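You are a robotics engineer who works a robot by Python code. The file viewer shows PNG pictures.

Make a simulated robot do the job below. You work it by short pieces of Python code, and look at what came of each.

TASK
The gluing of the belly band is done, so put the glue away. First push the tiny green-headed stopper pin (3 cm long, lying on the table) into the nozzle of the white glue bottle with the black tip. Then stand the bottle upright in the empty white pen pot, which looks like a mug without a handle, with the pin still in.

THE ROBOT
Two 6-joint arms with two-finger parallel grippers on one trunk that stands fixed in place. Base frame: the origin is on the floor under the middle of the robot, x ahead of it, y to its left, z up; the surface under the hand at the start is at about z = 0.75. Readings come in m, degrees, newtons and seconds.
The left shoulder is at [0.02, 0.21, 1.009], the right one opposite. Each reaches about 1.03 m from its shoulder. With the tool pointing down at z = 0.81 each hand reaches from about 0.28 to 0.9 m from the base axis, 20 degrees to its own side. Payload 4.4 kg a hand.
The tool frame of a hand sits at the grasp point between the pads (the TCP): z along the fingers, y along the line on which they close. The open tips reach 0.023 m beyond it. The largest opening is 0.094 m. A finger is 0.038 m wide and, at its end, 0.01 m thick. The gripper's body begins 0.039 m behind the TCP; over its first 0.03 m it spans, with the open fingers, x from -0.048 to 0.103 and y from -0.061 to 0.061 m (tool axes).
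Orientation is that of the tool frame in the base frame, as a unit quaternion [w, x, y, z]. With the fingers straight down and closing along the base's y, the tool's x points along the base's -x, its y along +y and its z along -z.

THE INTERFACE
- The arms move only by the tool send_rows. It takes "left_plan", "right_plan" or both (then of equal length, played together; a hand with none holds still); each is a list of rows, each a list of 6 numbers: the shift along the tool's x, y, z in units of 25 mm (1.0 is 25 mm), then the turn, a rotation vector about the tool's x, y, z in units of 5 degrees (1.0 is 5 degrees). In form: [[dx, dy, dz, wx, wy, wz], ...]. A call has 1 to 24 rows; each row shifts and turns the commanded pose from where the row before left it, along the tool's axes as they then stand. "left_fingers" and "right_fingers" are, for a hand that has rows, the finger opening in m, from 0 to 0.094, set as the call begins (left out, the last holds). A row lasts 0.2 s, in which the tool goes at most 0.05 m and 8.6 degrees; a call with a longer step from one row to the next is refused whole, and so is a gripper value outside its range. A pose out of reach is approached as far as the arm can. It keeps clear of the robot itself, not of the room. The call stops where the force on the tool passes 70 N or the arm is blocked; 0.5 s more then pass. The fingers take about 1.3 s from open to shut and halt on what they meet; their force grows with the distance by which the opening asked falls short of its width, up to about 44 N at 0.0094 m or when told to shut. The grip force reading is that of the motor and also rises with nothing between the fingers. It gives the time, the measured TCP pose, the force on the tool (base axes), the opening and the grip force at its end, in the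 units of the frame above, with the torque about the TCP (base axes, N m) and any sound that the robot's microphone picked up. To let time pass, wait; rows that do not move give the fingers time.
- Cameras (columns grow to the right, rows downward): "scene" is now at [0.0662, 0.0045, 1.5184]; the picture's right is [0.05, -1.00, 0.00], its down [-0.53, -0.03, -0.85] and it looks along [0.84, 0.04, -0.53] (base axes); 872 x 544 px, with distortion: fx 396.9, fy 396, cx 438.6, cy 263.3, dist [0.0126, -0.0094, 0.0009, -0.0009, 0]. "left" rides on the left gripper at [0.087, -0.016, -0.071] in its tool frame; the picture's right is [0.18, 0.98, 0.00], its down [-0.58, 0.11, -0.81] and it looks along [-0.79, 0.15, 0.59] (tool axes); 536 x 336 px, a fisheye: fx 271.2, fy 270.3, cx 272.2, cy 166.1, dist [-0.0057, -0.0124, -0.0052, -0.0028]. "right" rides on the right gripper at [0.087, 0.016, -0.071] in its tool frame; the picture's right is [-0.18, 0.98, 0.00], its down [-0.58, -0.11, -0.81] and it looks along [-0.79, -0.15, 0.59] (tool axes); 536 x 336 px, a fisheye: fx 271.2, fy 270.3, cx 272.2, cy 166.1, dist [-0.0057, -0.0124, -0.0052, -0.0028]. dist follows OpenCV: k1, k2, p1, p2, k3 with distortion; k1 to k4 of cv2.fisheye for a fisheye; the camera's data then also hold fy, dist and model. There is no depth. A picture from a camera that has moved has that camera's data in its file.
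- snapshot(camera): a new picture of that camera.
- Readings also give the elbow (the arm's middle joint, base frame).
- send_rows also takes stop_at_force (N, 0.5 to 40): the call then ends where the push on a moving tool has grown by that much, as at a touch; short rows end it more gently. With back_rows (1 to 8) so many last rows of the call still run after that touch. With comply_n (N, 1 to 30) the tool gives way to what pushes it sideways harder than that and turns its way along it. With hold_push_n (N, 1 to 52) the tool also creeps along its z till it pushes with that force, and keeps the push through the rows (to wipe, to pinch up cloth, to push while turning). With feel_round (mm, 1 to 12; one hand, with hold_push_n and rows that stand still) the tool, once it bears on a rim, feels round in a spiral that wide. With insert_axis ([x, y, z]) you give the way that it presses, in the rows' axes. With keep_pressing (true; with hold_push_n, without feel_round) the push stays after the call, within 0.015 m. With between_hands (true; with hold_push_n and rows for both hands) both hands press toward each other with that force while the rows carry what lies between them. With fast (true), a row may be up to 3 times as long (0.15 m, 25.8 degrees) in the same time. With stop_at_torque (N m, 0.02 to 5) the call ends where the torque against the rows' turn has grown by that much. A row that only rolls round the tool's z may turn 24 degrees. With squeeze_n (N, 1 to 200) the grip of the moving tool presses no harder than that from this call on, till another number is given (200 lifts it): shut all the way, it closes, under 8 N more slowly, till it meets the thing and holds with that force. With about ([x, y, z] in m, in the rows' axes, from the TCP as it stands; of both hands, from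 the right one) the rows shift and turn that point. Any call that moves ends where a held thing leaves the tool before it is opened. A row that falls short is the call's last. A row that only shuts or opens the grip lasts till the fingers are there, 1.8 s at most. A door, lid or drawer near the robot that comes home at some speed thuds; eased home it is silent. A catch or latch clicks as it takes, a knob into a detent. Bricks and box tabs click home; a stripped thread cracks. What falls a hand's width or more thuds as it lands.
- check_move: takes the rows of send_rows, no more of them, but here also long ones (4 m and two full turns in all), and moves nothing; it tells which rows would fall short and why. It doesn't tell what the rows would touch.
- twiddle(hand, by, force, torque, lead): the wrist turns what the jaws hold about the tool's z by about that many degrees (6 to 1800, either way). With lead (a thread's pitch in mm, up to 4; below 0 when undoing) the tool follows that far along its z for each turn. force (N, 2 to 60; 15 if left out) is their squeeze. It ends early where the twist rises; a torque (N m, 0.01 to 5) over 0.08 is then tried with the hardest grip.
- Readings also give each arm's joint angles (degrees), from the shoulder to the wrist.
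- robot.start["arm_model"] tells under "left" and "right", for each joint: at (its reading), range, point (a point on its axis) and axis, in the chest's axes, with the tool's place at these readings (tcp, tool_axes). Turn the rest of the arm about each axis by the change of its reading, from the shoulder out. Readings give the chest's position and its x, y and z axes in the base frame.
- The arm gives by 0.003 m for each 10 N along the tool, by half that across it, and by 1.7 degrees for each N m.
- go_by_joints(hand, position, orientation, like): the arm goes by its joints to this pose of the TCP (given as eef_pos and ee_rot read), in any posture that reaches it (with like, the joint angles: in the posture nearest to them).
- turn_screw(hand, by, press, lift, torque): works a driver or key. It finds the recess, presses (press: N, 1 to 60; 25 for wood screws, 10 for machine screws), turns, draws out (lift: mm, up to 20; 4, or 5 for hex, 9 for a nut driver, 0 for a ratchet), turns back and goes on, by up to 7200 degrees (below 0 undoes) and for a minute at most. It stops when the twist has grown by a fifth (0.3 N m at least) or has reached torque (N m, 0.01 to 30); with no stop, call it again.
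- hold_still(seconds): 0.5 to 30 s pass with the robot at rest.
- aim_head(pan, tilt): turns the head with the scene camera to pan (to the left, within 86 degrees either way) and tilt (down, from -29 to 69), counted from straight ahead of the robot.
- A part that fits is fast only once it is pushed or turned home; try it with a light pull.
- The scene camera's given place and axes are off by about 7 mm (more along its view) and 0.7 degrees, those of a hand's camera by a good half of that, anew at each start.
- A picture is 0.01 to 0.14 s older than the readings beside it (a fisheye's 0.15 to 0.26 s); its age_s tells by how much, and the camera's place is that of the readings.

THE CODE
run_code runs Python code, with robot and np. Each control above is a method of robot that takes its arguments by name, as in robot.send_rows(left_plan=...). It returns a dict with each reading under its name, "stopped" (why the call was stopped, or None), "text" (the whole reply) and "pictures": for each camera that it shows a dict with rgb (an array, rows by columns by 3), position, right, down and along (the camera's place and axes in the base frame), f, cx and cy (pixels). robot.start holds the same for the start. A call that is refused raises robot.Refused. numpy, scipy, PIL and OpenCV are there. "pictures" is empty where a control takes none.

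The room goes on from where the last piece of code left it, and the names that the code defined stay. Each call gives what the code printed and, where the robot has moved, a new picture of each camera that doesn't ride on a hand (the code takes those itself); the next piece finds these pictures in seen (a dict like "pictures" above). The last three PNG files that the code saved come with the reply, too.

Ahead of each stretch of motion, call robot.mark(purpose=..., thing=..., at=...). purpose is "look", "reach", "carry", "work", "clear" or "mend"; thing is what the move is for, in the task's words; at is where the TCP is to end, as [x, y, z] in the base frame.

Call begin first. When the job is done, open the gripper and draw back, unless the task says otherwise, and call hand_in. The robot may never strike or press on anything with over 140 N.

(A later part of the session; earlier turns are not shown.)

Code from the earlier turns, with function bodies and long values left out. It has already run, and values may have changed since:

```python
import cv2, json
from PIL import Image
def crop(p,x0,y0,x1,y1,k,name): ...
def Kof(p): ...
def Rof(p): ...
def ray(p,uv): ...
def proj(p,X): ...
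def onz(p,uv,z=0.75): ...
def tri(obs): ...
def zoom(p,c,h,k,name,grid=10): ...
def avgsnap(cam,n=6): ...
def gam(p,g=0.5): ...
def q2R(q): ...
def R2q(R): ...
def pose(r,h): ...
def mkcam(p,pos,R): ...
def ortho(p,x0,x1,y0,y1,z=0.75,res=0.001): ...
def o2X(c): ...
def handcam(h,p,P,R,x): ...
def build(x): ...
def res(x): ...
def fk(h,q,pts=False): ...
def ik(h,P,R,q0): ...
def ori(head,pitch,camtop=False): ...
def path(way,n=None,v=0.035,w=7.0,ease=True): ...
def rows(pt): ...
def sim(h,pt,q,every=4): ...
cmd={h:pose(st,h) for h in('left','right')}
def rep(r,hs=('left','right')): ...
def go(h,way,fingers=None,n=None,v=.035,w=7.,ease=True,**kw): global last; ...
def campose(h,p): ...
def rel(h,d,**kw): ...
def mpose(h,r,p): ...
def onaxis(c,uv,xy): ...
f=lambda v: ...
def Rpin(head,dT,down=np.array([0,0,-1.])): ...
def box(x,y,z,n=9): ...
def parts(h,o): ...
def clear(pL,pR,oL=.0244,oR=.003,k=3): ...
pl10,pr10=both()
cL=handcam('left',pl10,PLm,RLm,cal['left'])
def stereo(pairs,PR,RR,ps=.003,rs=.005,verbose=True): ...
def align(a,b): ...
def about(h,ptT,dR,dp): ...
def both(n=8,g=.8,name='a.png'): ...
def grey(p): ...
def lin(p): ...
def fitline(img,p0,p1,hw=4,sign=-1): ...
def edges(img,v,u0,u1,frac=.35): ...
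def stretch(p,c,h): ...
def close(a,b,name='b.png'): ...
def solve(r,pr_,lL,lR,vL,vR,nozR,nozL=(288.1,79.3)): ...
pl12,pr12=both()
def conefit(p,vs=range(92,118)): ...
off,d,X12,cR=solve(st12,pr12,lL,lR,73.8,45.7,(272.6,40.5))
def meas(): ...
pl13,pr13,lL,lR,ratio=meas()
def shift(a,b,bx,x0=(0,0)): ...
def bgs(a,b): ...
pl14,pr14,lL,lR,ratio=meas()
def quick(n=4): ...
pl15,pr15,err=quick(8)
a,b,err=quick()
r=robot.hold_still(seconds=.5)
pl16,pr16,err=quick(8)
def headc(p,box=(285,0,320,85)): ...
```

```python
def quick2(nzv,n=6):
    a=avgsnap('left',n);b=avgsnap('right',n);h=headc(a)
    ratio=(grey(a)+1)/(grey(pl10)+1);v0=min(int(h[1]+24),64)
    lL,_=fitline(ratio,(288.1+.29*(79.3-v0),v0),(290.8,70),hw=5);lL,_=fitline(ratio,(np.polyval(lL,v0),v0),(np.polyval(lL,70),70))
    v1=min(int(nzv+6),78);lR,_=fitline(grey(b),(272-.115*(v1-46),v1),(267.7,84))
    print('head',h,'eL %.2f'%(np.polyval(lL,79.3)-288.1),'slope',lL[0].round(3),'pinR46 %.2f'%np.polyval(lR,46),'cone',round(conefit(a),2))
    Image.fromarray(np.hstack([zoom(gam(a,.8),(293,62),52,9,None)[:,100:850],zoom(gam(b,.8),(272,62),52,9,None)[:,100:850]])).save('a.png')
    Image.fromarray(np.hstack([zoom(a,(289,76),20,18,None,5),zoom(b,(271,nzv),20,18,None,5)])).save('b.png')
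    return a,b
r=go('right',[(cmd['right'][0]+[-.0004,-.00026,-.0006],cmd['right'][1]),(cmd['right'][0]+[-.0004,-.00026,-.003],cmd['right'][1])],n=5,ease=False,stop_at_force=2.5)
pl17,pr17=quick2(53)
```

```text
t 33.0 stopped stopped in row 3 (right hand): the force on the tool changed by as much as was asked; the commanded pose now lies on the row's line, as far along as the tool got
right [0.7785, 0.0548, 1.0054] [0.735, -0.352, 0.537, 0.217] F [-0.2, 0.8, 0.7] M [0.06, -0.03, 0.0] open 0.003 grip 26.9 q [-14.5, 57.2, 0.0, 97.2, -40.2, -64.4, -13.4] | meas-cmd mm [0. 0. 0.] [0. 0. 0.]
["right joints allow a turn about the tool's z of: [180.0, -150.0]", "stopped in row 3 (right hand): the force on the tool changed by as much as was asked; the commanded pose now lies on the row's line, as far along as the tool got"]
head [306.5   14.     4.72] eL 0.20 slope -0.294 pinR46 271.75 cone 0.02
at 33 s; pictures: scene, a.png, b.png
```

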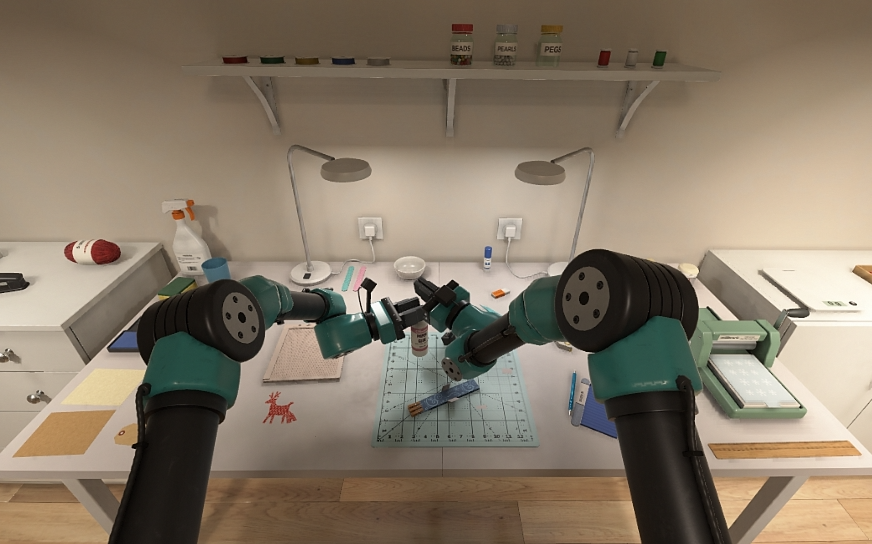

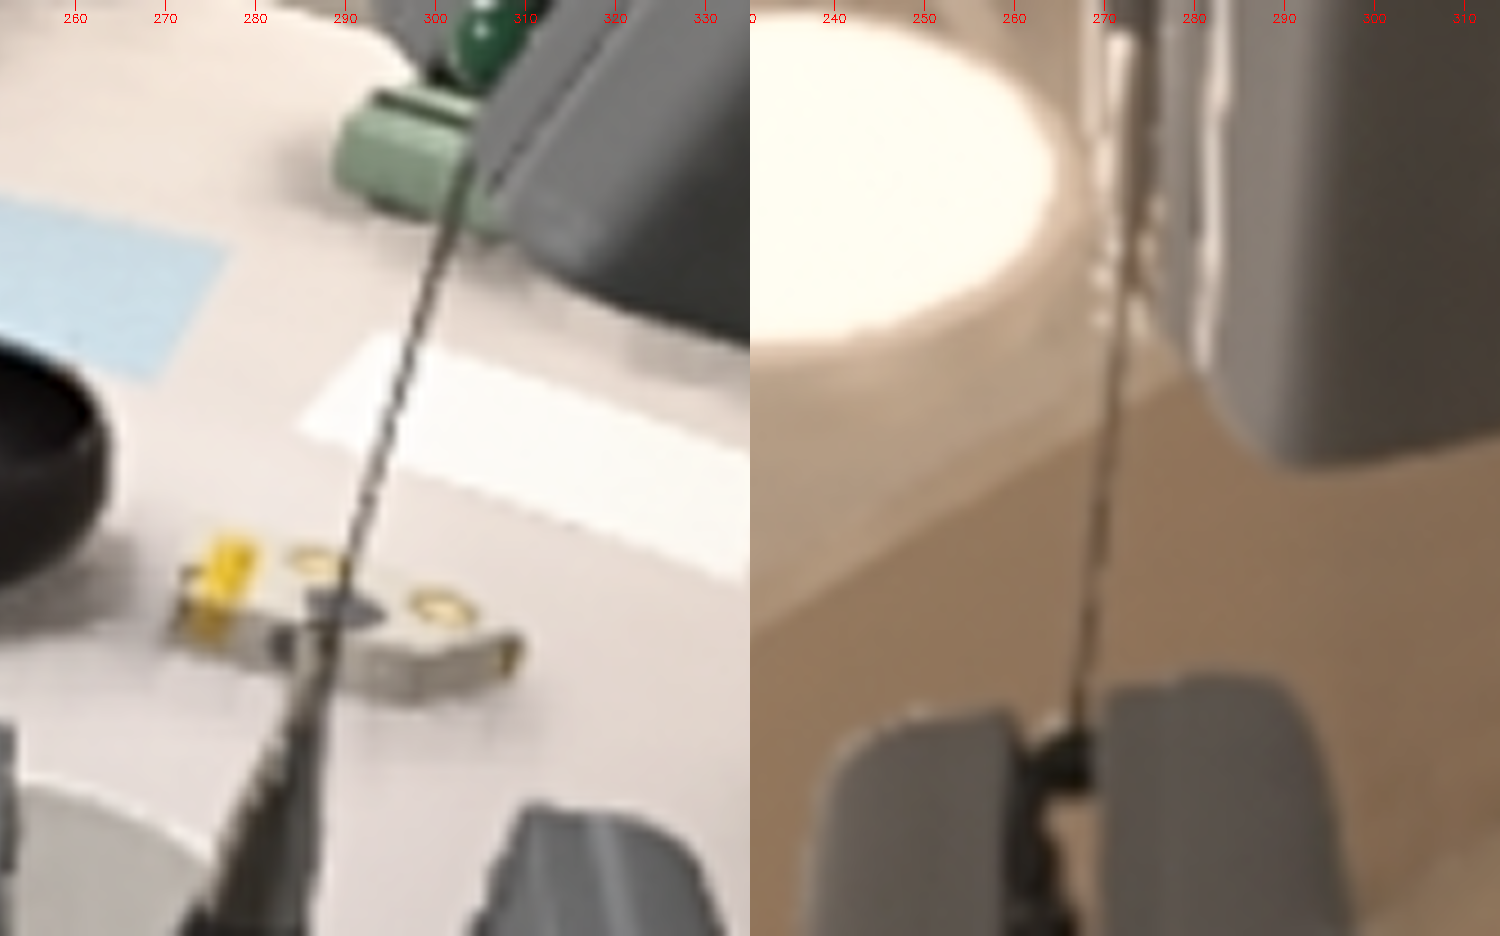

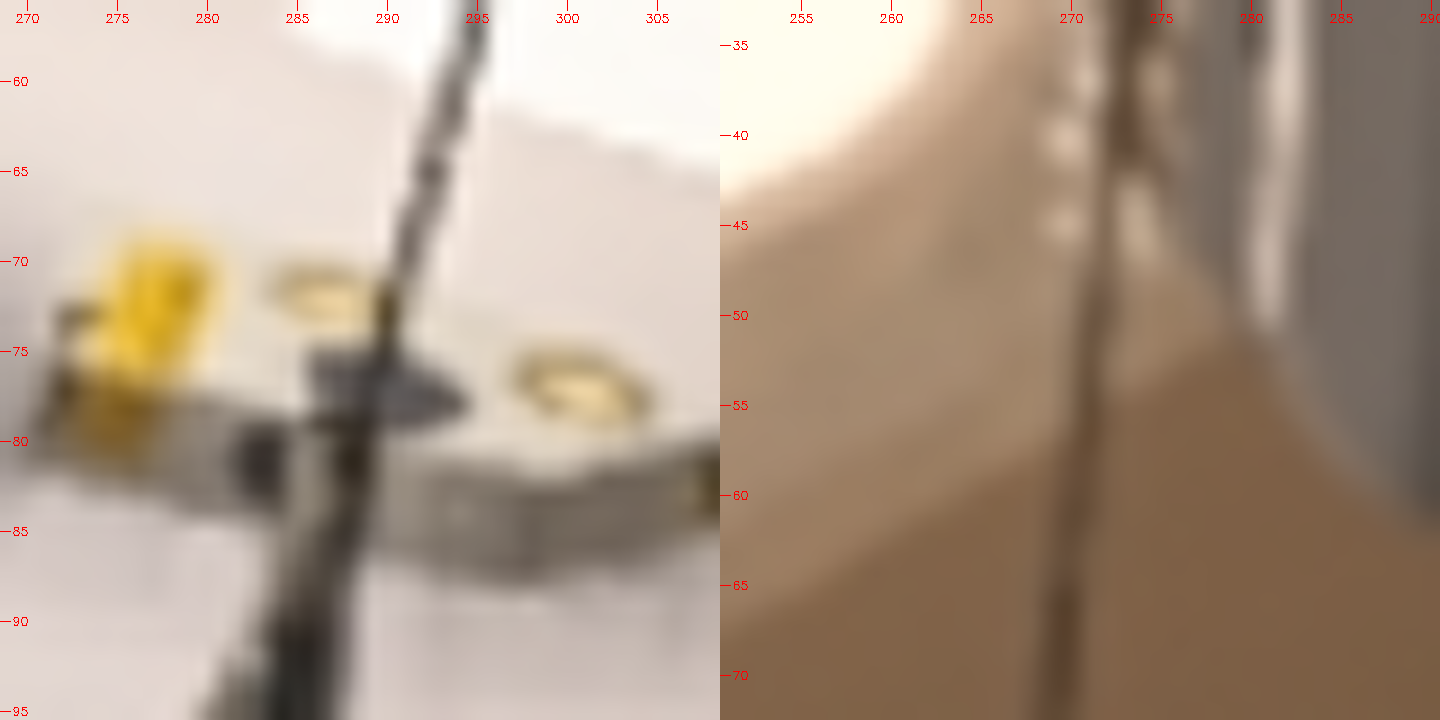

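```python
r=rel('right',[0,0,-.004],n=6,ease=False,stop_at_force=6.0);print(r['left_force'])
pl18,pr18=quick2(53)
```

```text
t 34.6 stopped None
right [0.7786, 0.0538, 1.0] [0.736, -0.351, 0.537, 0.216] F [-0.9, 0.6, -0.1] M [0.01, 0.02, 0.02] open 0.003 grip 27.1 q [-14.4, 57.5, 0.0, 97.2, -40.2, -64.6, -13.6] | meas-cmd mm [ 0.1 -1.  -1.4] [ 0.06 -0.08 -0.17]
["right joints allow a turn about the tool's z of: [180.0, -150.0]"]
[0.4, 0.4, -1.1]
head [304.    22.     4.47] eL 0.28 slope -0.294 pinR46 271.54 cone 0.02
at 35 s; pictures: scene, a.png, b.png
```

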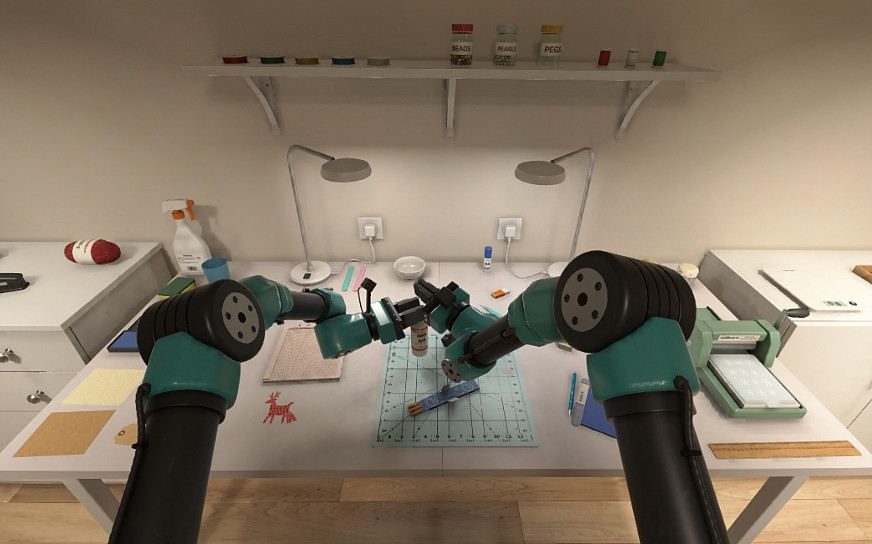

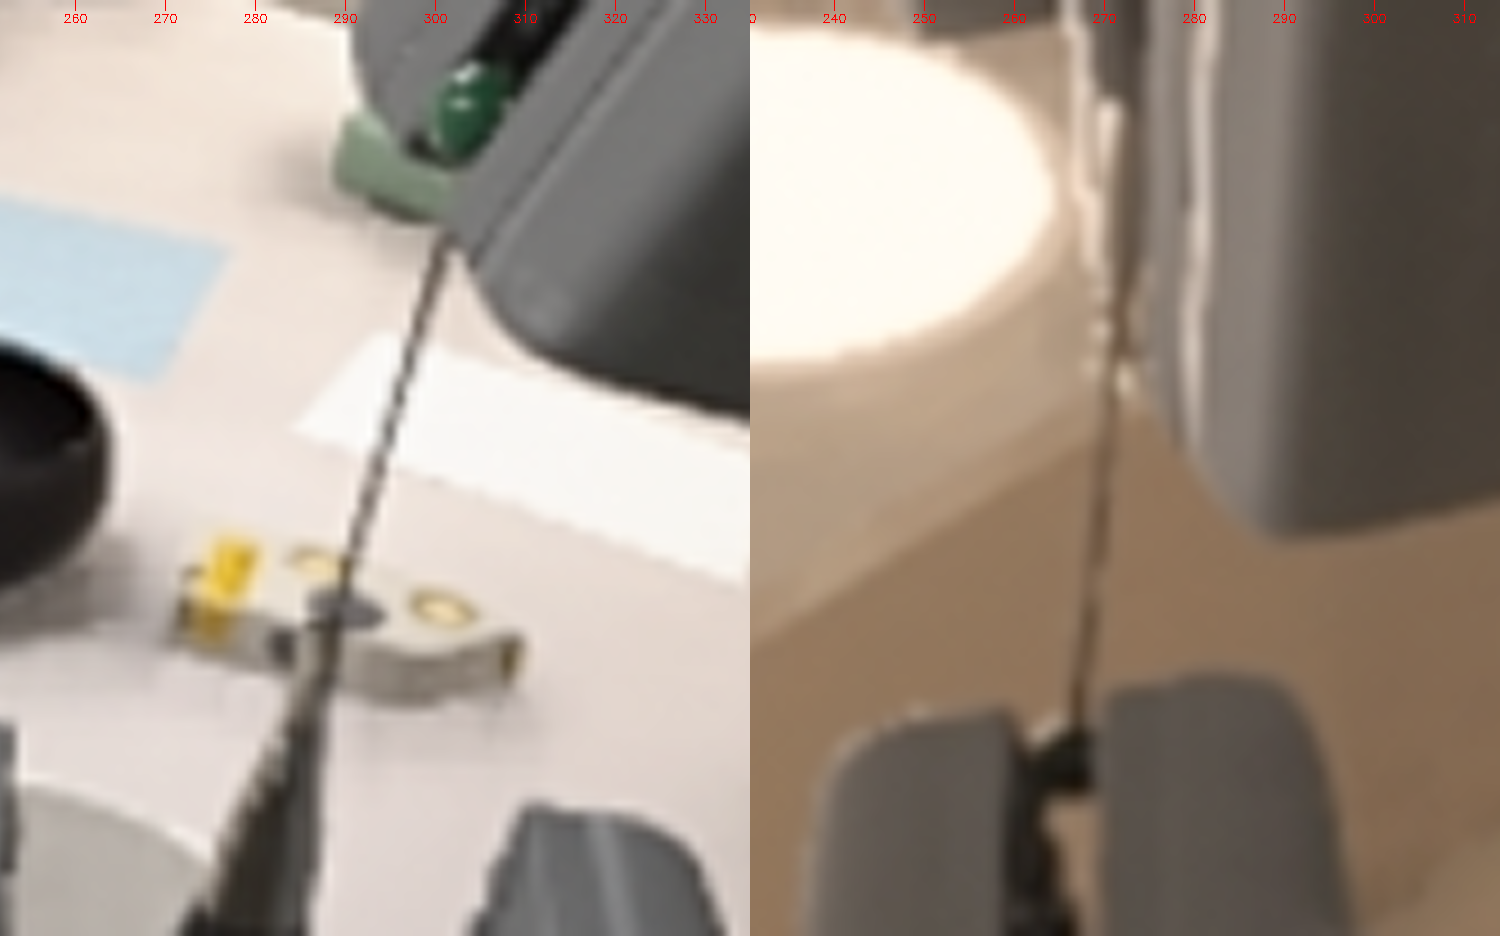

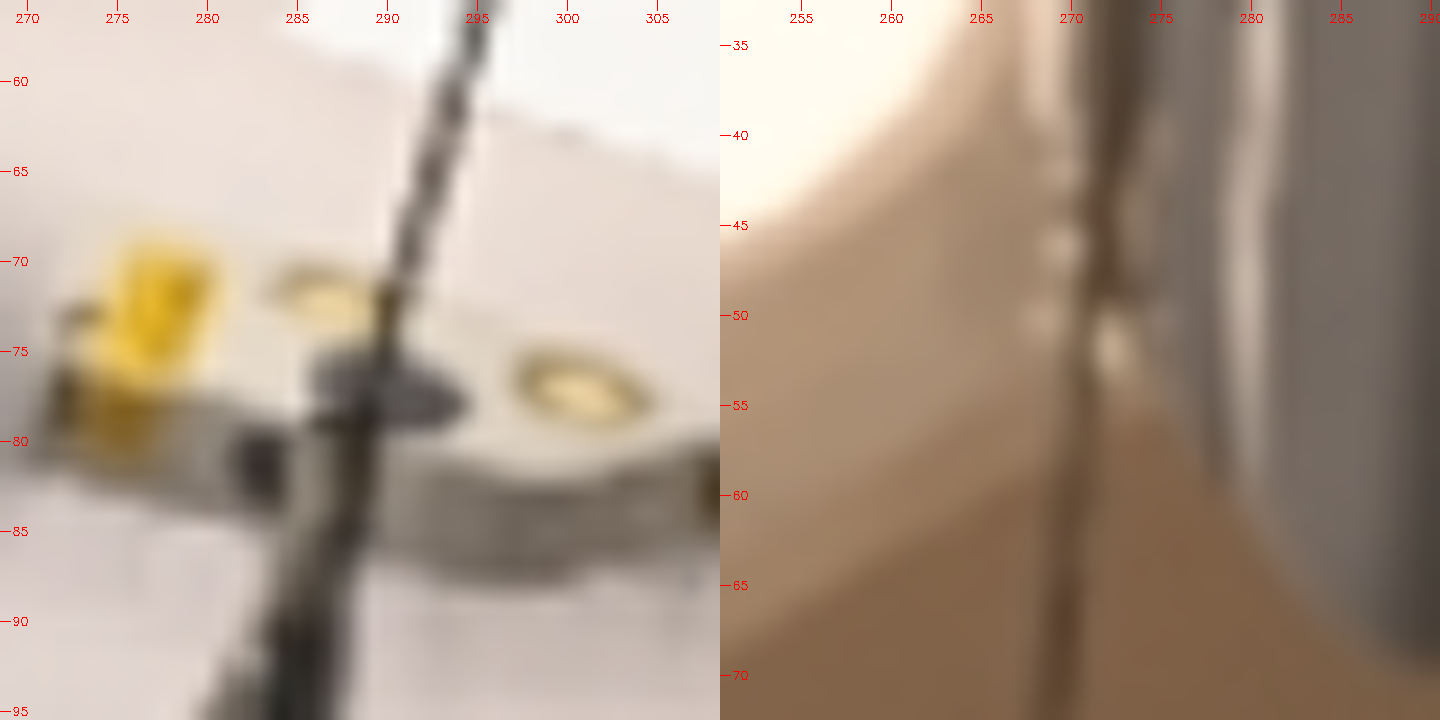

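```python
r=rel('right',[.0001,0,-.014],n=8,stop_at_force=6.0);print(r['left_force'])
def look(n=6):
    a=avgsnap('left',n);b=avgsnap('right',n)
    Image.fromarray(np.hstack([zoom(gam(a,.7),(310,85),50,8,None),zoom(gam(b,.7),(285,80),50,8,None)])).save('a.png')
    try: print('head',headc(a,(275,0,320,90)))
    except Exception as e: print('no head')
    return a,b
pl19,pr19=look();st19=r
crop(pl19,0,0,536,336,2,'l.png');crop(pr19,0,0,536,336,2,'r.png')
```

```text
t 36.5 stopped None
right [0.7794, 0.0546, 0.9889] [0.736, -0.351, 0.537, 0.218] F [-0.7, 0.3, 3.5] M [0.07, -0.03, -0.03] open 0.003 grip 26.4 q [-14.0, 58.6, 0.0, 97.0, -40.3, -65.5, -14.1] | meas-cmd mm [ 0.8 -0.2  1.5] [ 0.19  0.   -0.  ]
["right joints allow a turn about the tool's z of: [180.0, -150.0]"]
[0.8, 0.2, -4.3]
head [296.    51.     4.24]
at 37 s; pictures: scene, a.png, l.png, r.png
```

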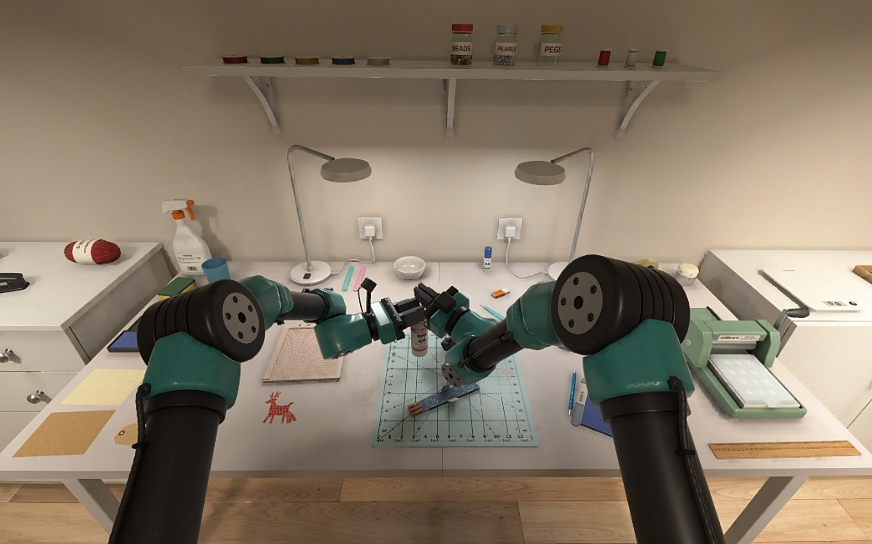

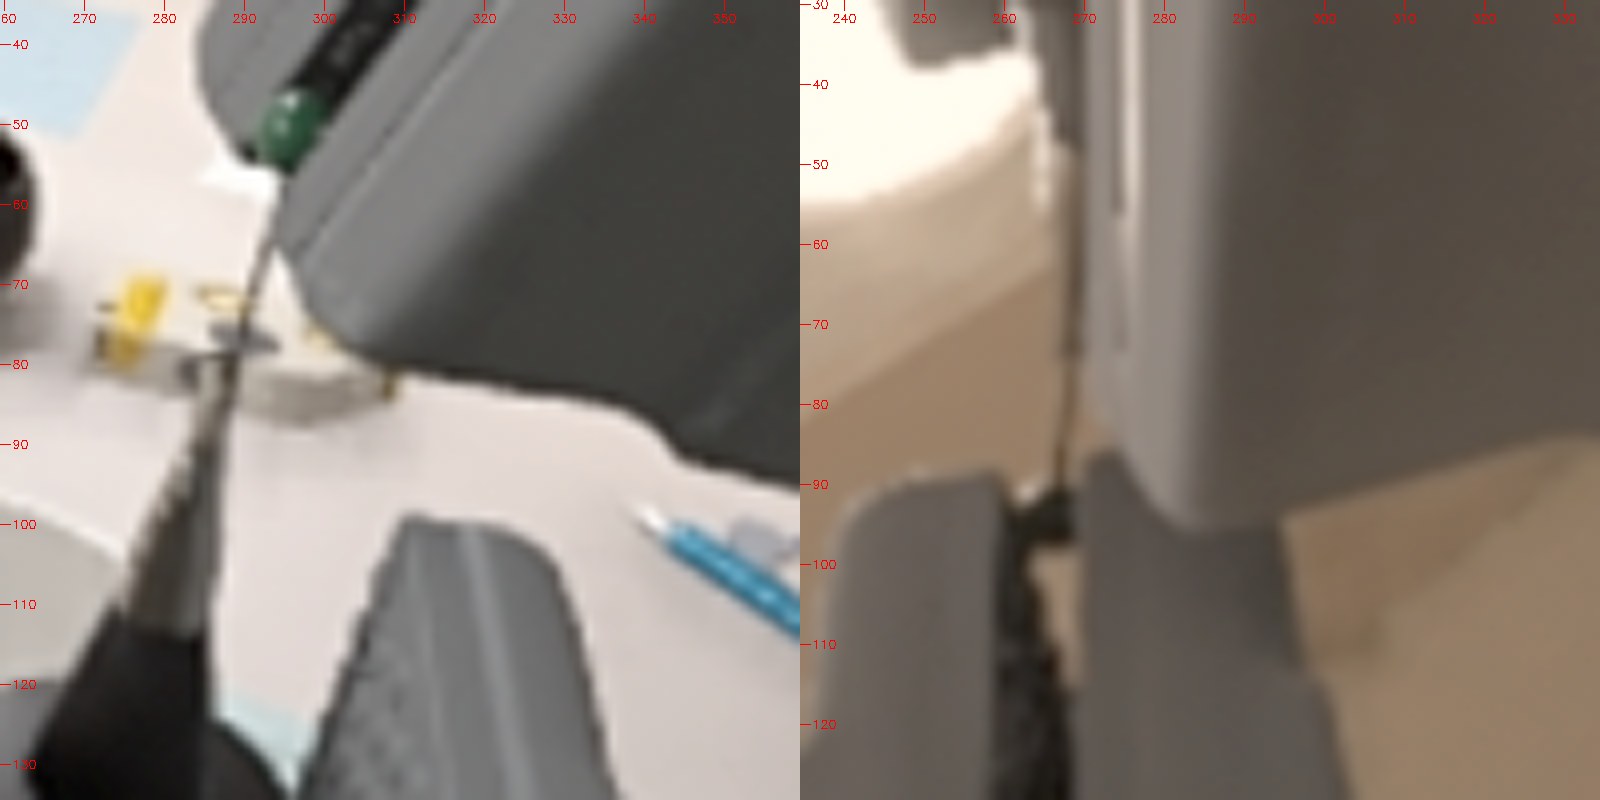

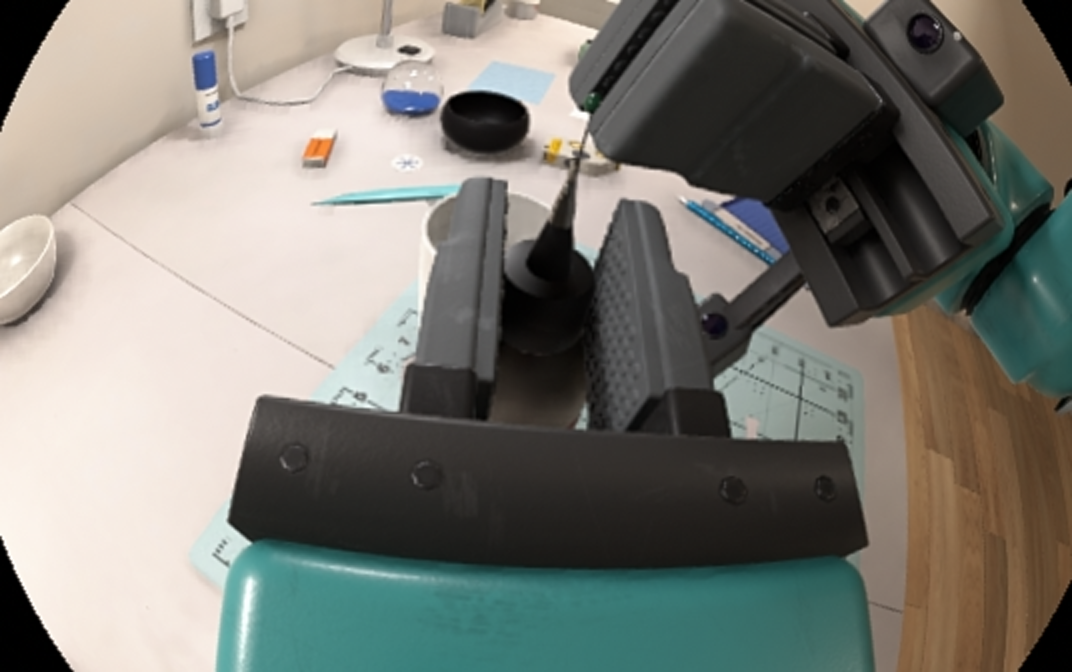

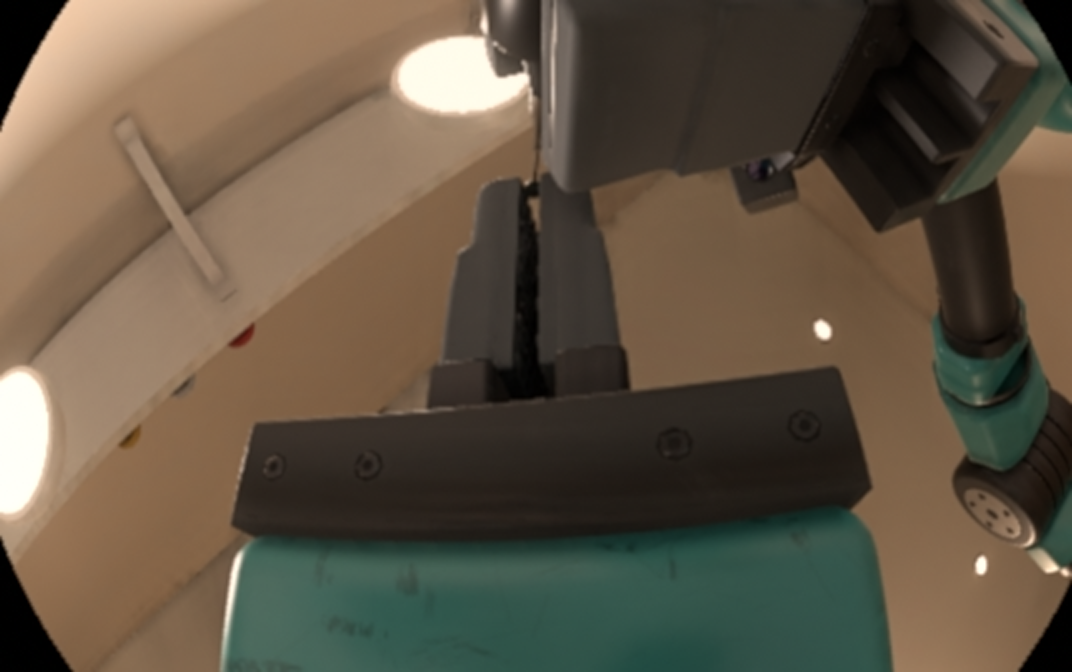

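```python
r=robot.hold_still(seconds=.5);rep(r)
pl20,pr20=look();st20=r
def headh(p):
    h=headc(p,(275,0,320,90));zs=np.linspace(0,.035,351);uv=proj(cL,X12[1]+np.outer(zs,[0,0,1]));return zs[np.argmin(abs(uv[:,1]-h[1]))]*1000
print([headh(p) for p in (pl12,pl15,pl16,pl17,pl18,pl19,pl20)],conefit(pl20))
print(clear(pose(r,'left'),pose(r,'right'),k=5))
```

```text
t 37.0 stopped None
left [0.7917, 0.0845, 0.934] [0.39, 0.57, -0.35, 0.633] F [0.6, 0.7, -4.5] M [0.03, 0.06, -0.02] open 0.0244 grip 26.0 q [5.6, 61.7, 0.0, 68.7, 94.9, 65.8, 41.8] | meas-cmd mm [-0.5 -1.7 -1.4] [-0.08  0.05 -0.2 ]
right [0.7794, 0.0546, 0.9889] [0.736, -0.351, 0.537, 0.218] F [-0.9, 0.0, 2.6] M [0.08, -0.02, 0.02] open 0.003 grip 26.8 q [-14.0, 58.6, 0.0, 97.0, -40.3, -65.5, -14.1] | meas-cmd mm [ 0.8 -0.2  1.5] [ 0.19  0.   -0.  ]
[]
head [296.    51.     4.24]
[np.float64(29.8), np.float64(29.2), np.float64(28.1), np.float64(27.3), np.float64(24.200000000000003), np.float64(12.400000000000002), np.float64(12.400000000000002)] 0.02281288900833654
[(np.float64(12.0), 'f+', 'g+'), (np.float64(13.9), 'f+', 'f+'), (np.float64(14.0), 'g+', 'g+'), (np.float64(16.4), 'f+', 'g-'), (np.float64(17.0), 'f+', 'f-')]
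at 37 s; pictures: scene, a.png
```

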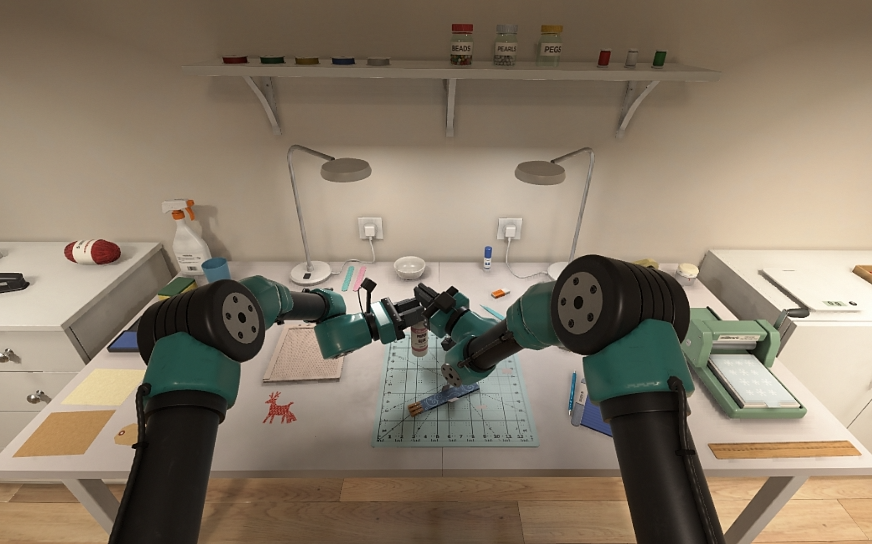

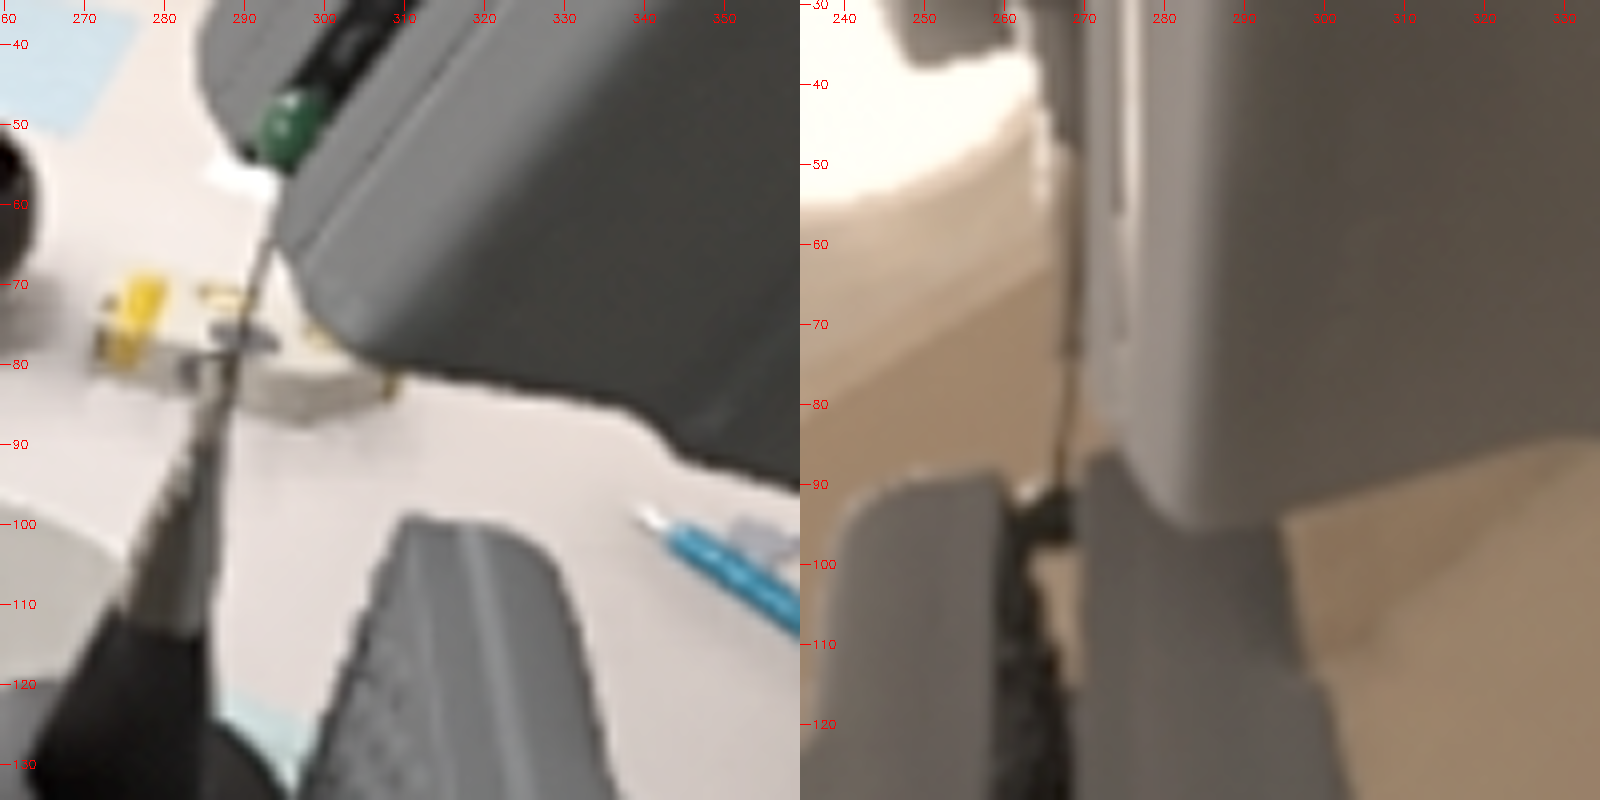

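```python
r=rel('right',[0,0,-.007],n=8,ease=False,stop_at_force=5.0);print(r['left_force'])
pl21,pr21=look();st21=r;print(headh(pl21),conefit(pl21))
```

```text
t 39.0 stopped None
right [0.7794, 0.0545, 0.9808] [0.735, -0.351, 0.537, 0.218] F [0.2, 0.1, 3.8] M [0.06, -0.01, 0.0] open 0.003 grip 26.9 q [-13.8, 59.3, 0.0, 96.8, -40.3, -65.9, -14.4] | meas-cmd mm [ 0.8 -0.3  0.4] [0.15 0.07 0.02]
["right joints allow a turn about the tool's z of: [180.0, -150.0]"]
[-0.2, 0.0, -4.4]
head [291.5   66.     4.03]
6.0 0.02785361565963084
at 39 s; pictures: scene, a.png
```

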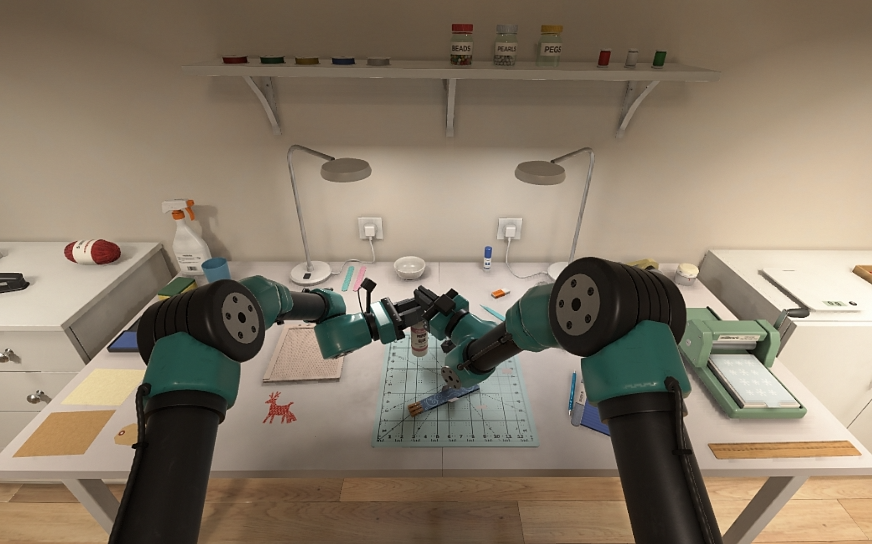

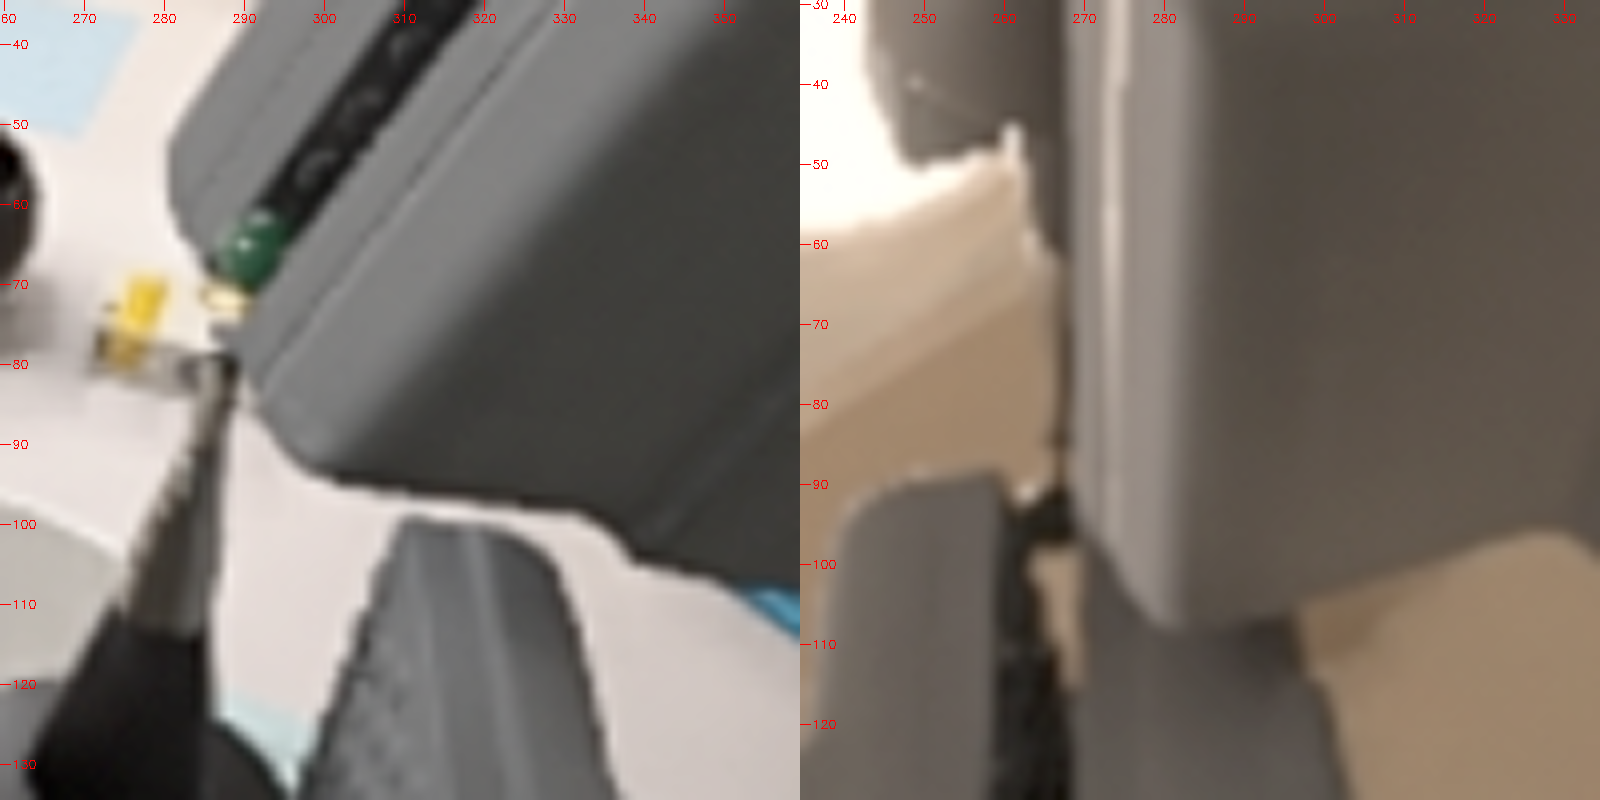

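```python
r=rel('right',[0,0,-.006],n=9,ease=False,stop_at_force=4.0);print(r['left_force'],r['left_moment'])
pl22,pr22=look();st22=r;print(headh(pl22),conefit(pl22))
```

```text
t 40.9 stopped stopped in row 7 (right hand): the force on the tool changed by as much as was asked; the commanded pose now lies on the row's line, as far along as the tool got
right [0.7788, 0.0557, 0.9806] [0.737, -0.352, 0.535, 0.218] F [0.2, 0.4, 1.3] M [0.01, 0.01, 0.01] open 0.003 grip 26.9 q [-13.7, 59.5, 0.0, 96.7, -40.5, -66.3, -14.5] | meas-cmd mm [0. 0. 0.] [0. 0. 0.]
["right joints allow a turn about the tool's z of: [180.0, -150.0]", "stopped in row 7 (right hand): the force on the tool changed by as much as was asked; the commanded pose now lies on the row's line, as far along as the tool got"]
[0.0, -0.6, -2.6] [0.05, 0.02, -0.01]
head [290.67  68.74   4.31]
Traceback (most recent call last):
  File "code43", line 3, in <module>
    pl22,pr22=look();st22=r;print(headh(pl22),conefit(pl22))
                                              ~~~~~~~^^^^^^
  File "code31", line 3, in conefit
    E=np.array([(v,)+edges(grey(p),v,int(287.7-(v-79)*.27)-10,int(287.7-(v-79)*.27)+11,.3) for v in vs]);return (E[:,1:].mean(1)-np.polyval(cf,E[:,0])).mean()
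                     ~~~~~^^^^^^^^^^^^^^^^^^^^^^^^^^^^^^^^^^^^^^^^^^^^^^^^^^^^^^^^^^^^^^^^
  File "code28", line 17, in edges
    return u0+a-(th-row[a])/(row[a-1]-row[a]),u0+b+(th-row[b])/(row[b+1]-row[b])
                                                                ~~~^^^^^
IndexError: index 21 is out of bounds for axis 0 with size 21
at 41 s; pictures: scene, a.png
```

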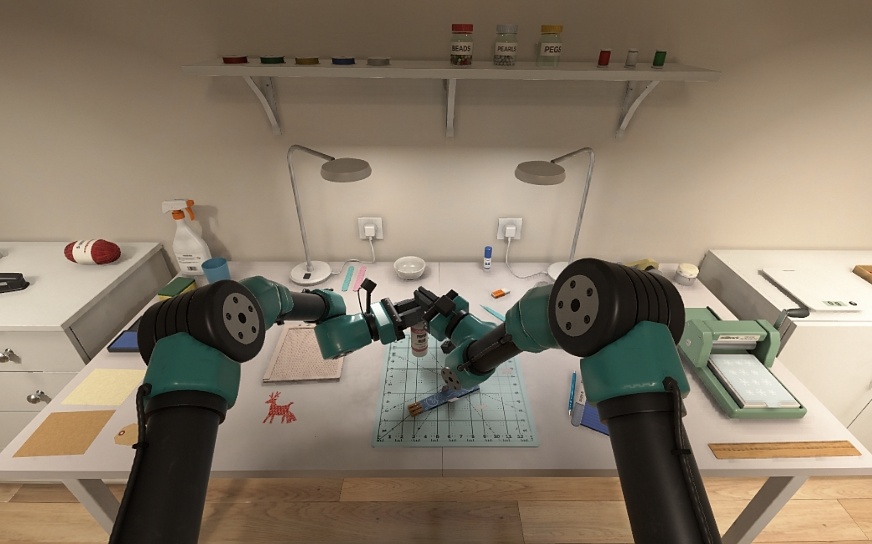

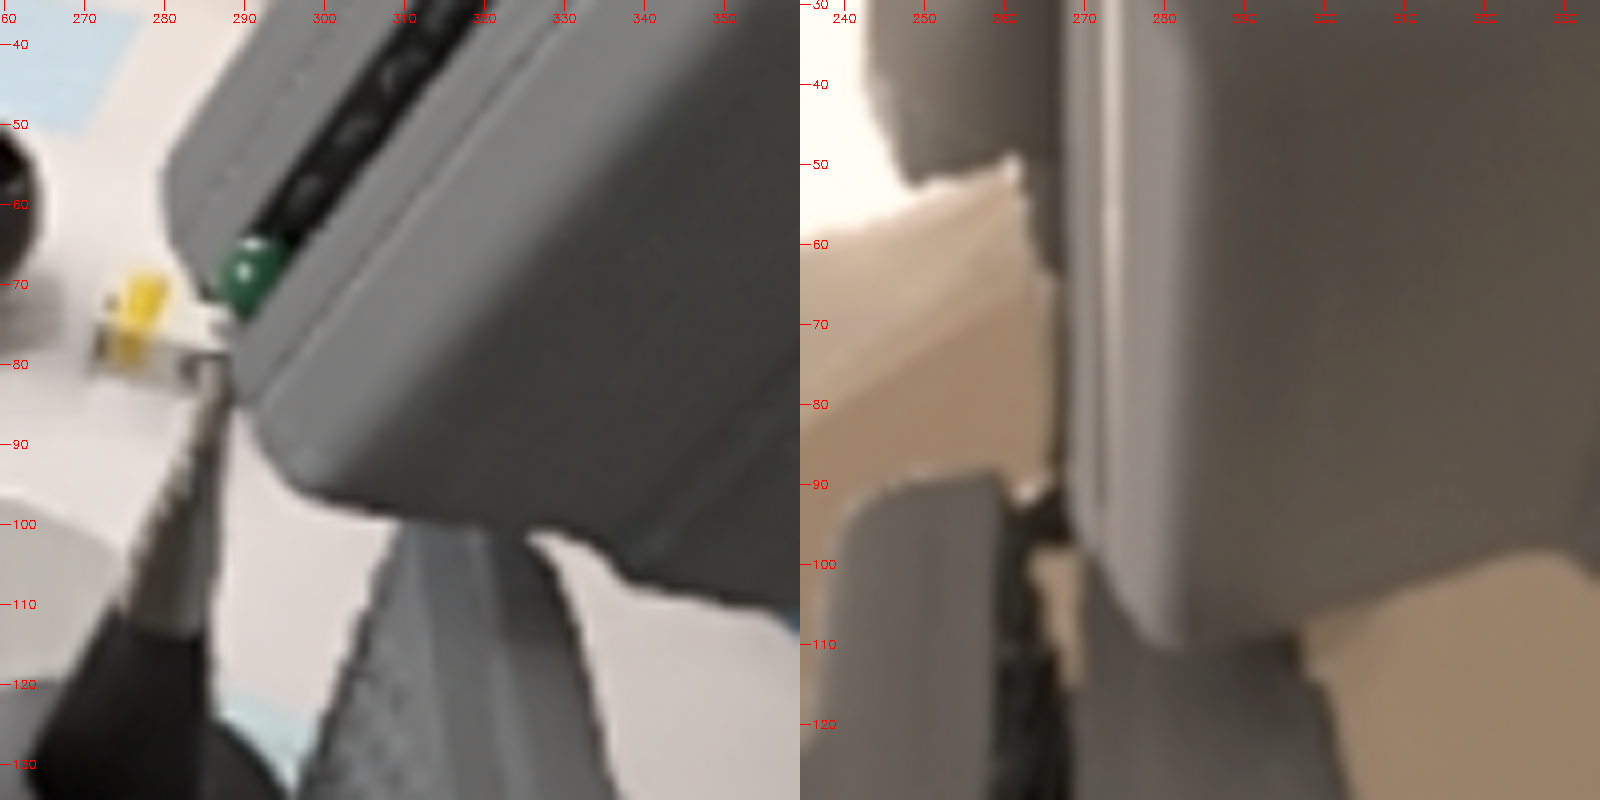

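```python
print(headh(pl22))
robot.mark(purpose='work',thing='green-headed stopper pin, light pull to check the fit',at=list(map(float,cmd['right'][0]+[0,0,.002])))
P,R=cmd['right'];pt=[(P,R),(P+[0,0,.001],R)]+[(P+[0,0,.002],R)]*4
r=robot.send_rows(right_plan=rows(pt));cmd['right']=pt[-1];last=r;rep(r)
pl23,pr23=look();print(headh(pl23))
```

```text
4.7
t 41.9 stopped None
left [0.7918, 0.0838, 0.9346] [0.39, 0.569, -0.351, 0.633] F [-0.2, -0.9, 1.5] M [0.01, -0.03, -0.01] open 0.0244 grip 26.5 q [5.6, 61.8, 0.0, 68.6, 95.0, 66.0, 41.7] | meas-cmd mm [-0.4 -2.4 -0.8] [-0.05 -0.06 -0.3 ]
right [0.7801, 0.0544, 0.9815] [0.736, -0.352, 0.536, 0.219] F [0.3, 0.8, -2.5] M [0.0, 0.07, -0.01] open 0.003 grip 27.2 q [-13.7, 59.4, 0.0, 96.8, -40.5, -66.1, -14.3] | meas-cmd mm [ 1.3 -1.3 -1.1] [-0.    0.19  0.07]
["right joints allow a turn about the tool's z of: [180.0, -150.0]"]
head [290.68  68.32   4.05]
4.8999999999999995
at 42 s; pictures: scene, a.png
```

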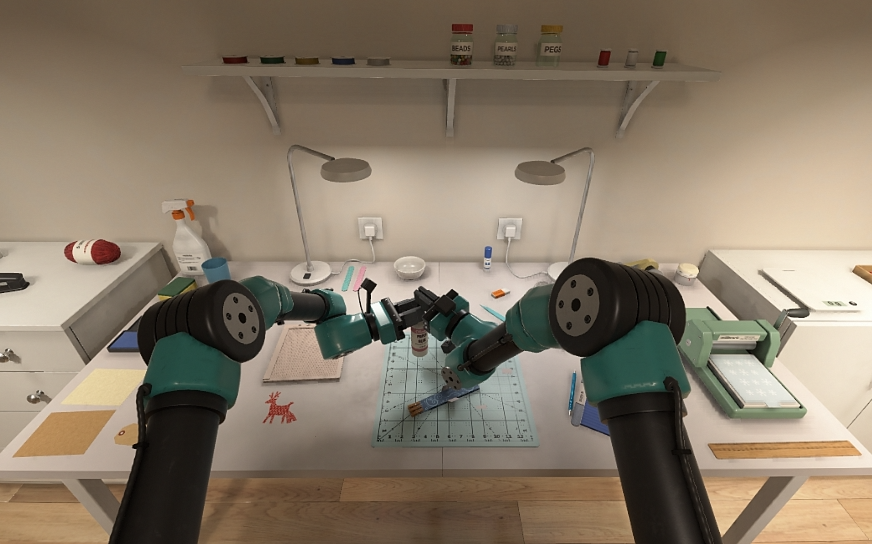

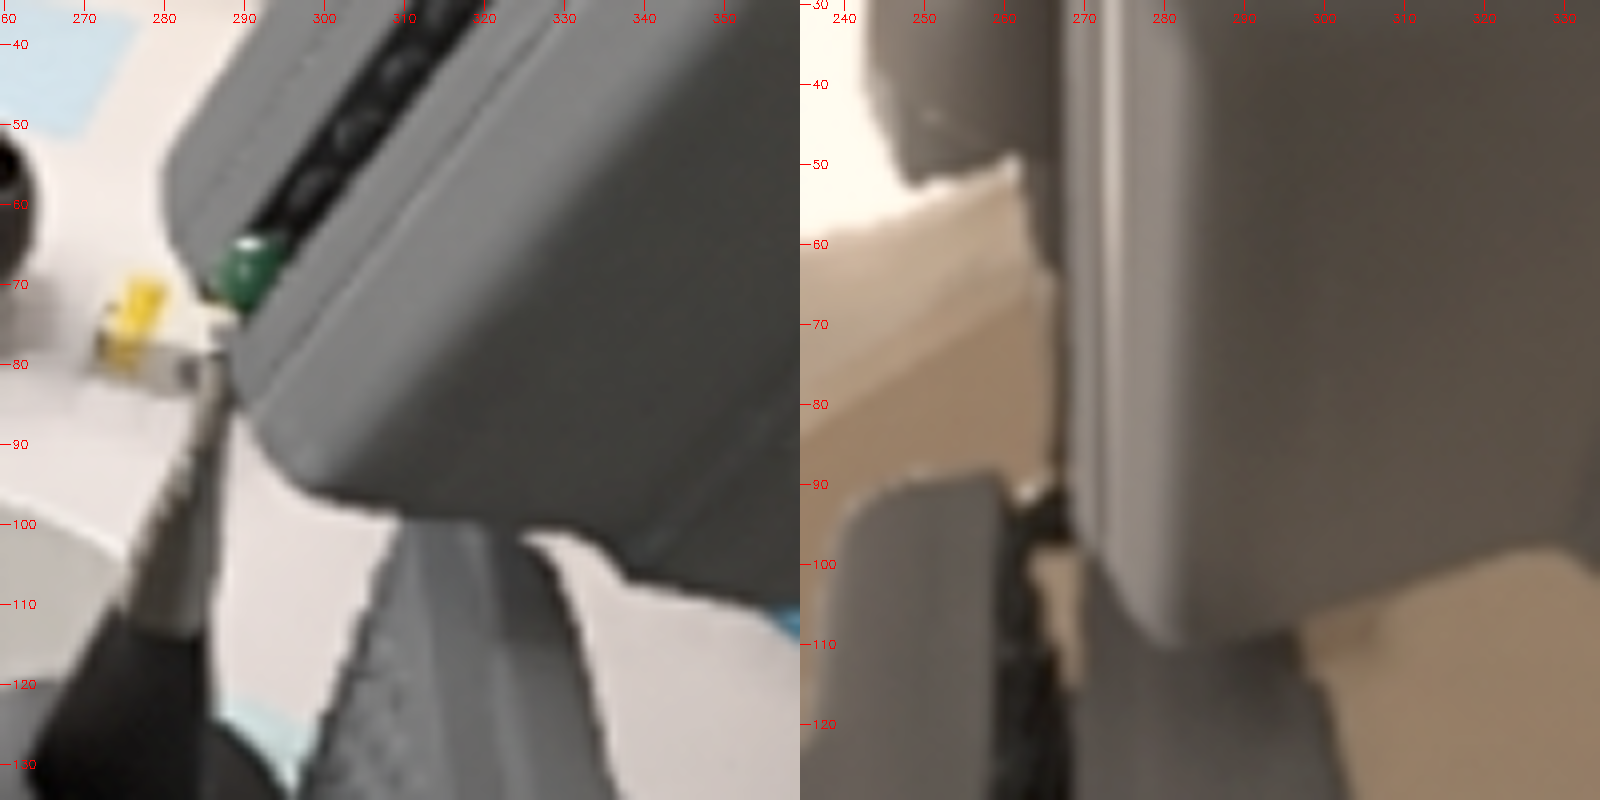

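```python
P,R=cmd['right'];c=R@np.array([.004,.0065+.0045,-.004]);dp=-c+[0,0,.0021+.0015];print(dp*1000)
robot.mark(purpose='work',thing='green-headed stopper pin, press it home',at=list(map(float,P+dp-[0,0,.006])))
pt=[(P,R)]*4+path([(P,R),(P+[0,0,dp[2]*.85],R),(P+dp,R)],n=5)[1:]
r=robot.send_rows(right_plan=rows(pt),right_fingers=.013);cmd['right']=pt[-1];last=r;rep(r)
pl24,pr24=look();print(clear(pose(r,'left'),pose(r,'right'),oR=.013))
```

```text
[ 8.8776 -4.0047 11.2257]
t 44.1 stopped None
left [0.7917, 0.0841, 0.9345] [0.389, 0.57, -0.349, 0.634] F [0.1, 0.0, -1.1] M [0.04, 0.03, -0.03] open 0.0244 grip 25.5 q [5.6, 61.7, 0.0, 68.7, 94.9, 65.9, 41.8] | meas-cmd mm [-0.5 -2.1 -0.9] [-0.13 -0.01 -0.02]
right [0.7899, 0.0512, 0.9931] [0.736, -0.352, 0.536, 0.218] F [0.1, -0.1, -0.9] M [0.01, 0.0, 0.02] open 0.013 grip 0.0 q [-13.5, 58.9, 0.0, 95.3, -41.4, -64.6, -12.7] | meas-cmd mm [ 2.2 -0.5 -0.7] [-0.07  0.15 -0.02]
["right joints allow a turn about the tool's z of: [180.0, -160.0]"]
head [289.9  69.1   3.1]
[(np.float64(12.5), 'f+', 'g+'), (np.float64(15.8), 'f+', 'f+'), (np.float64(17.3), 'g+', 'g+')]
at 44 s; pictures: scene, a.png
```

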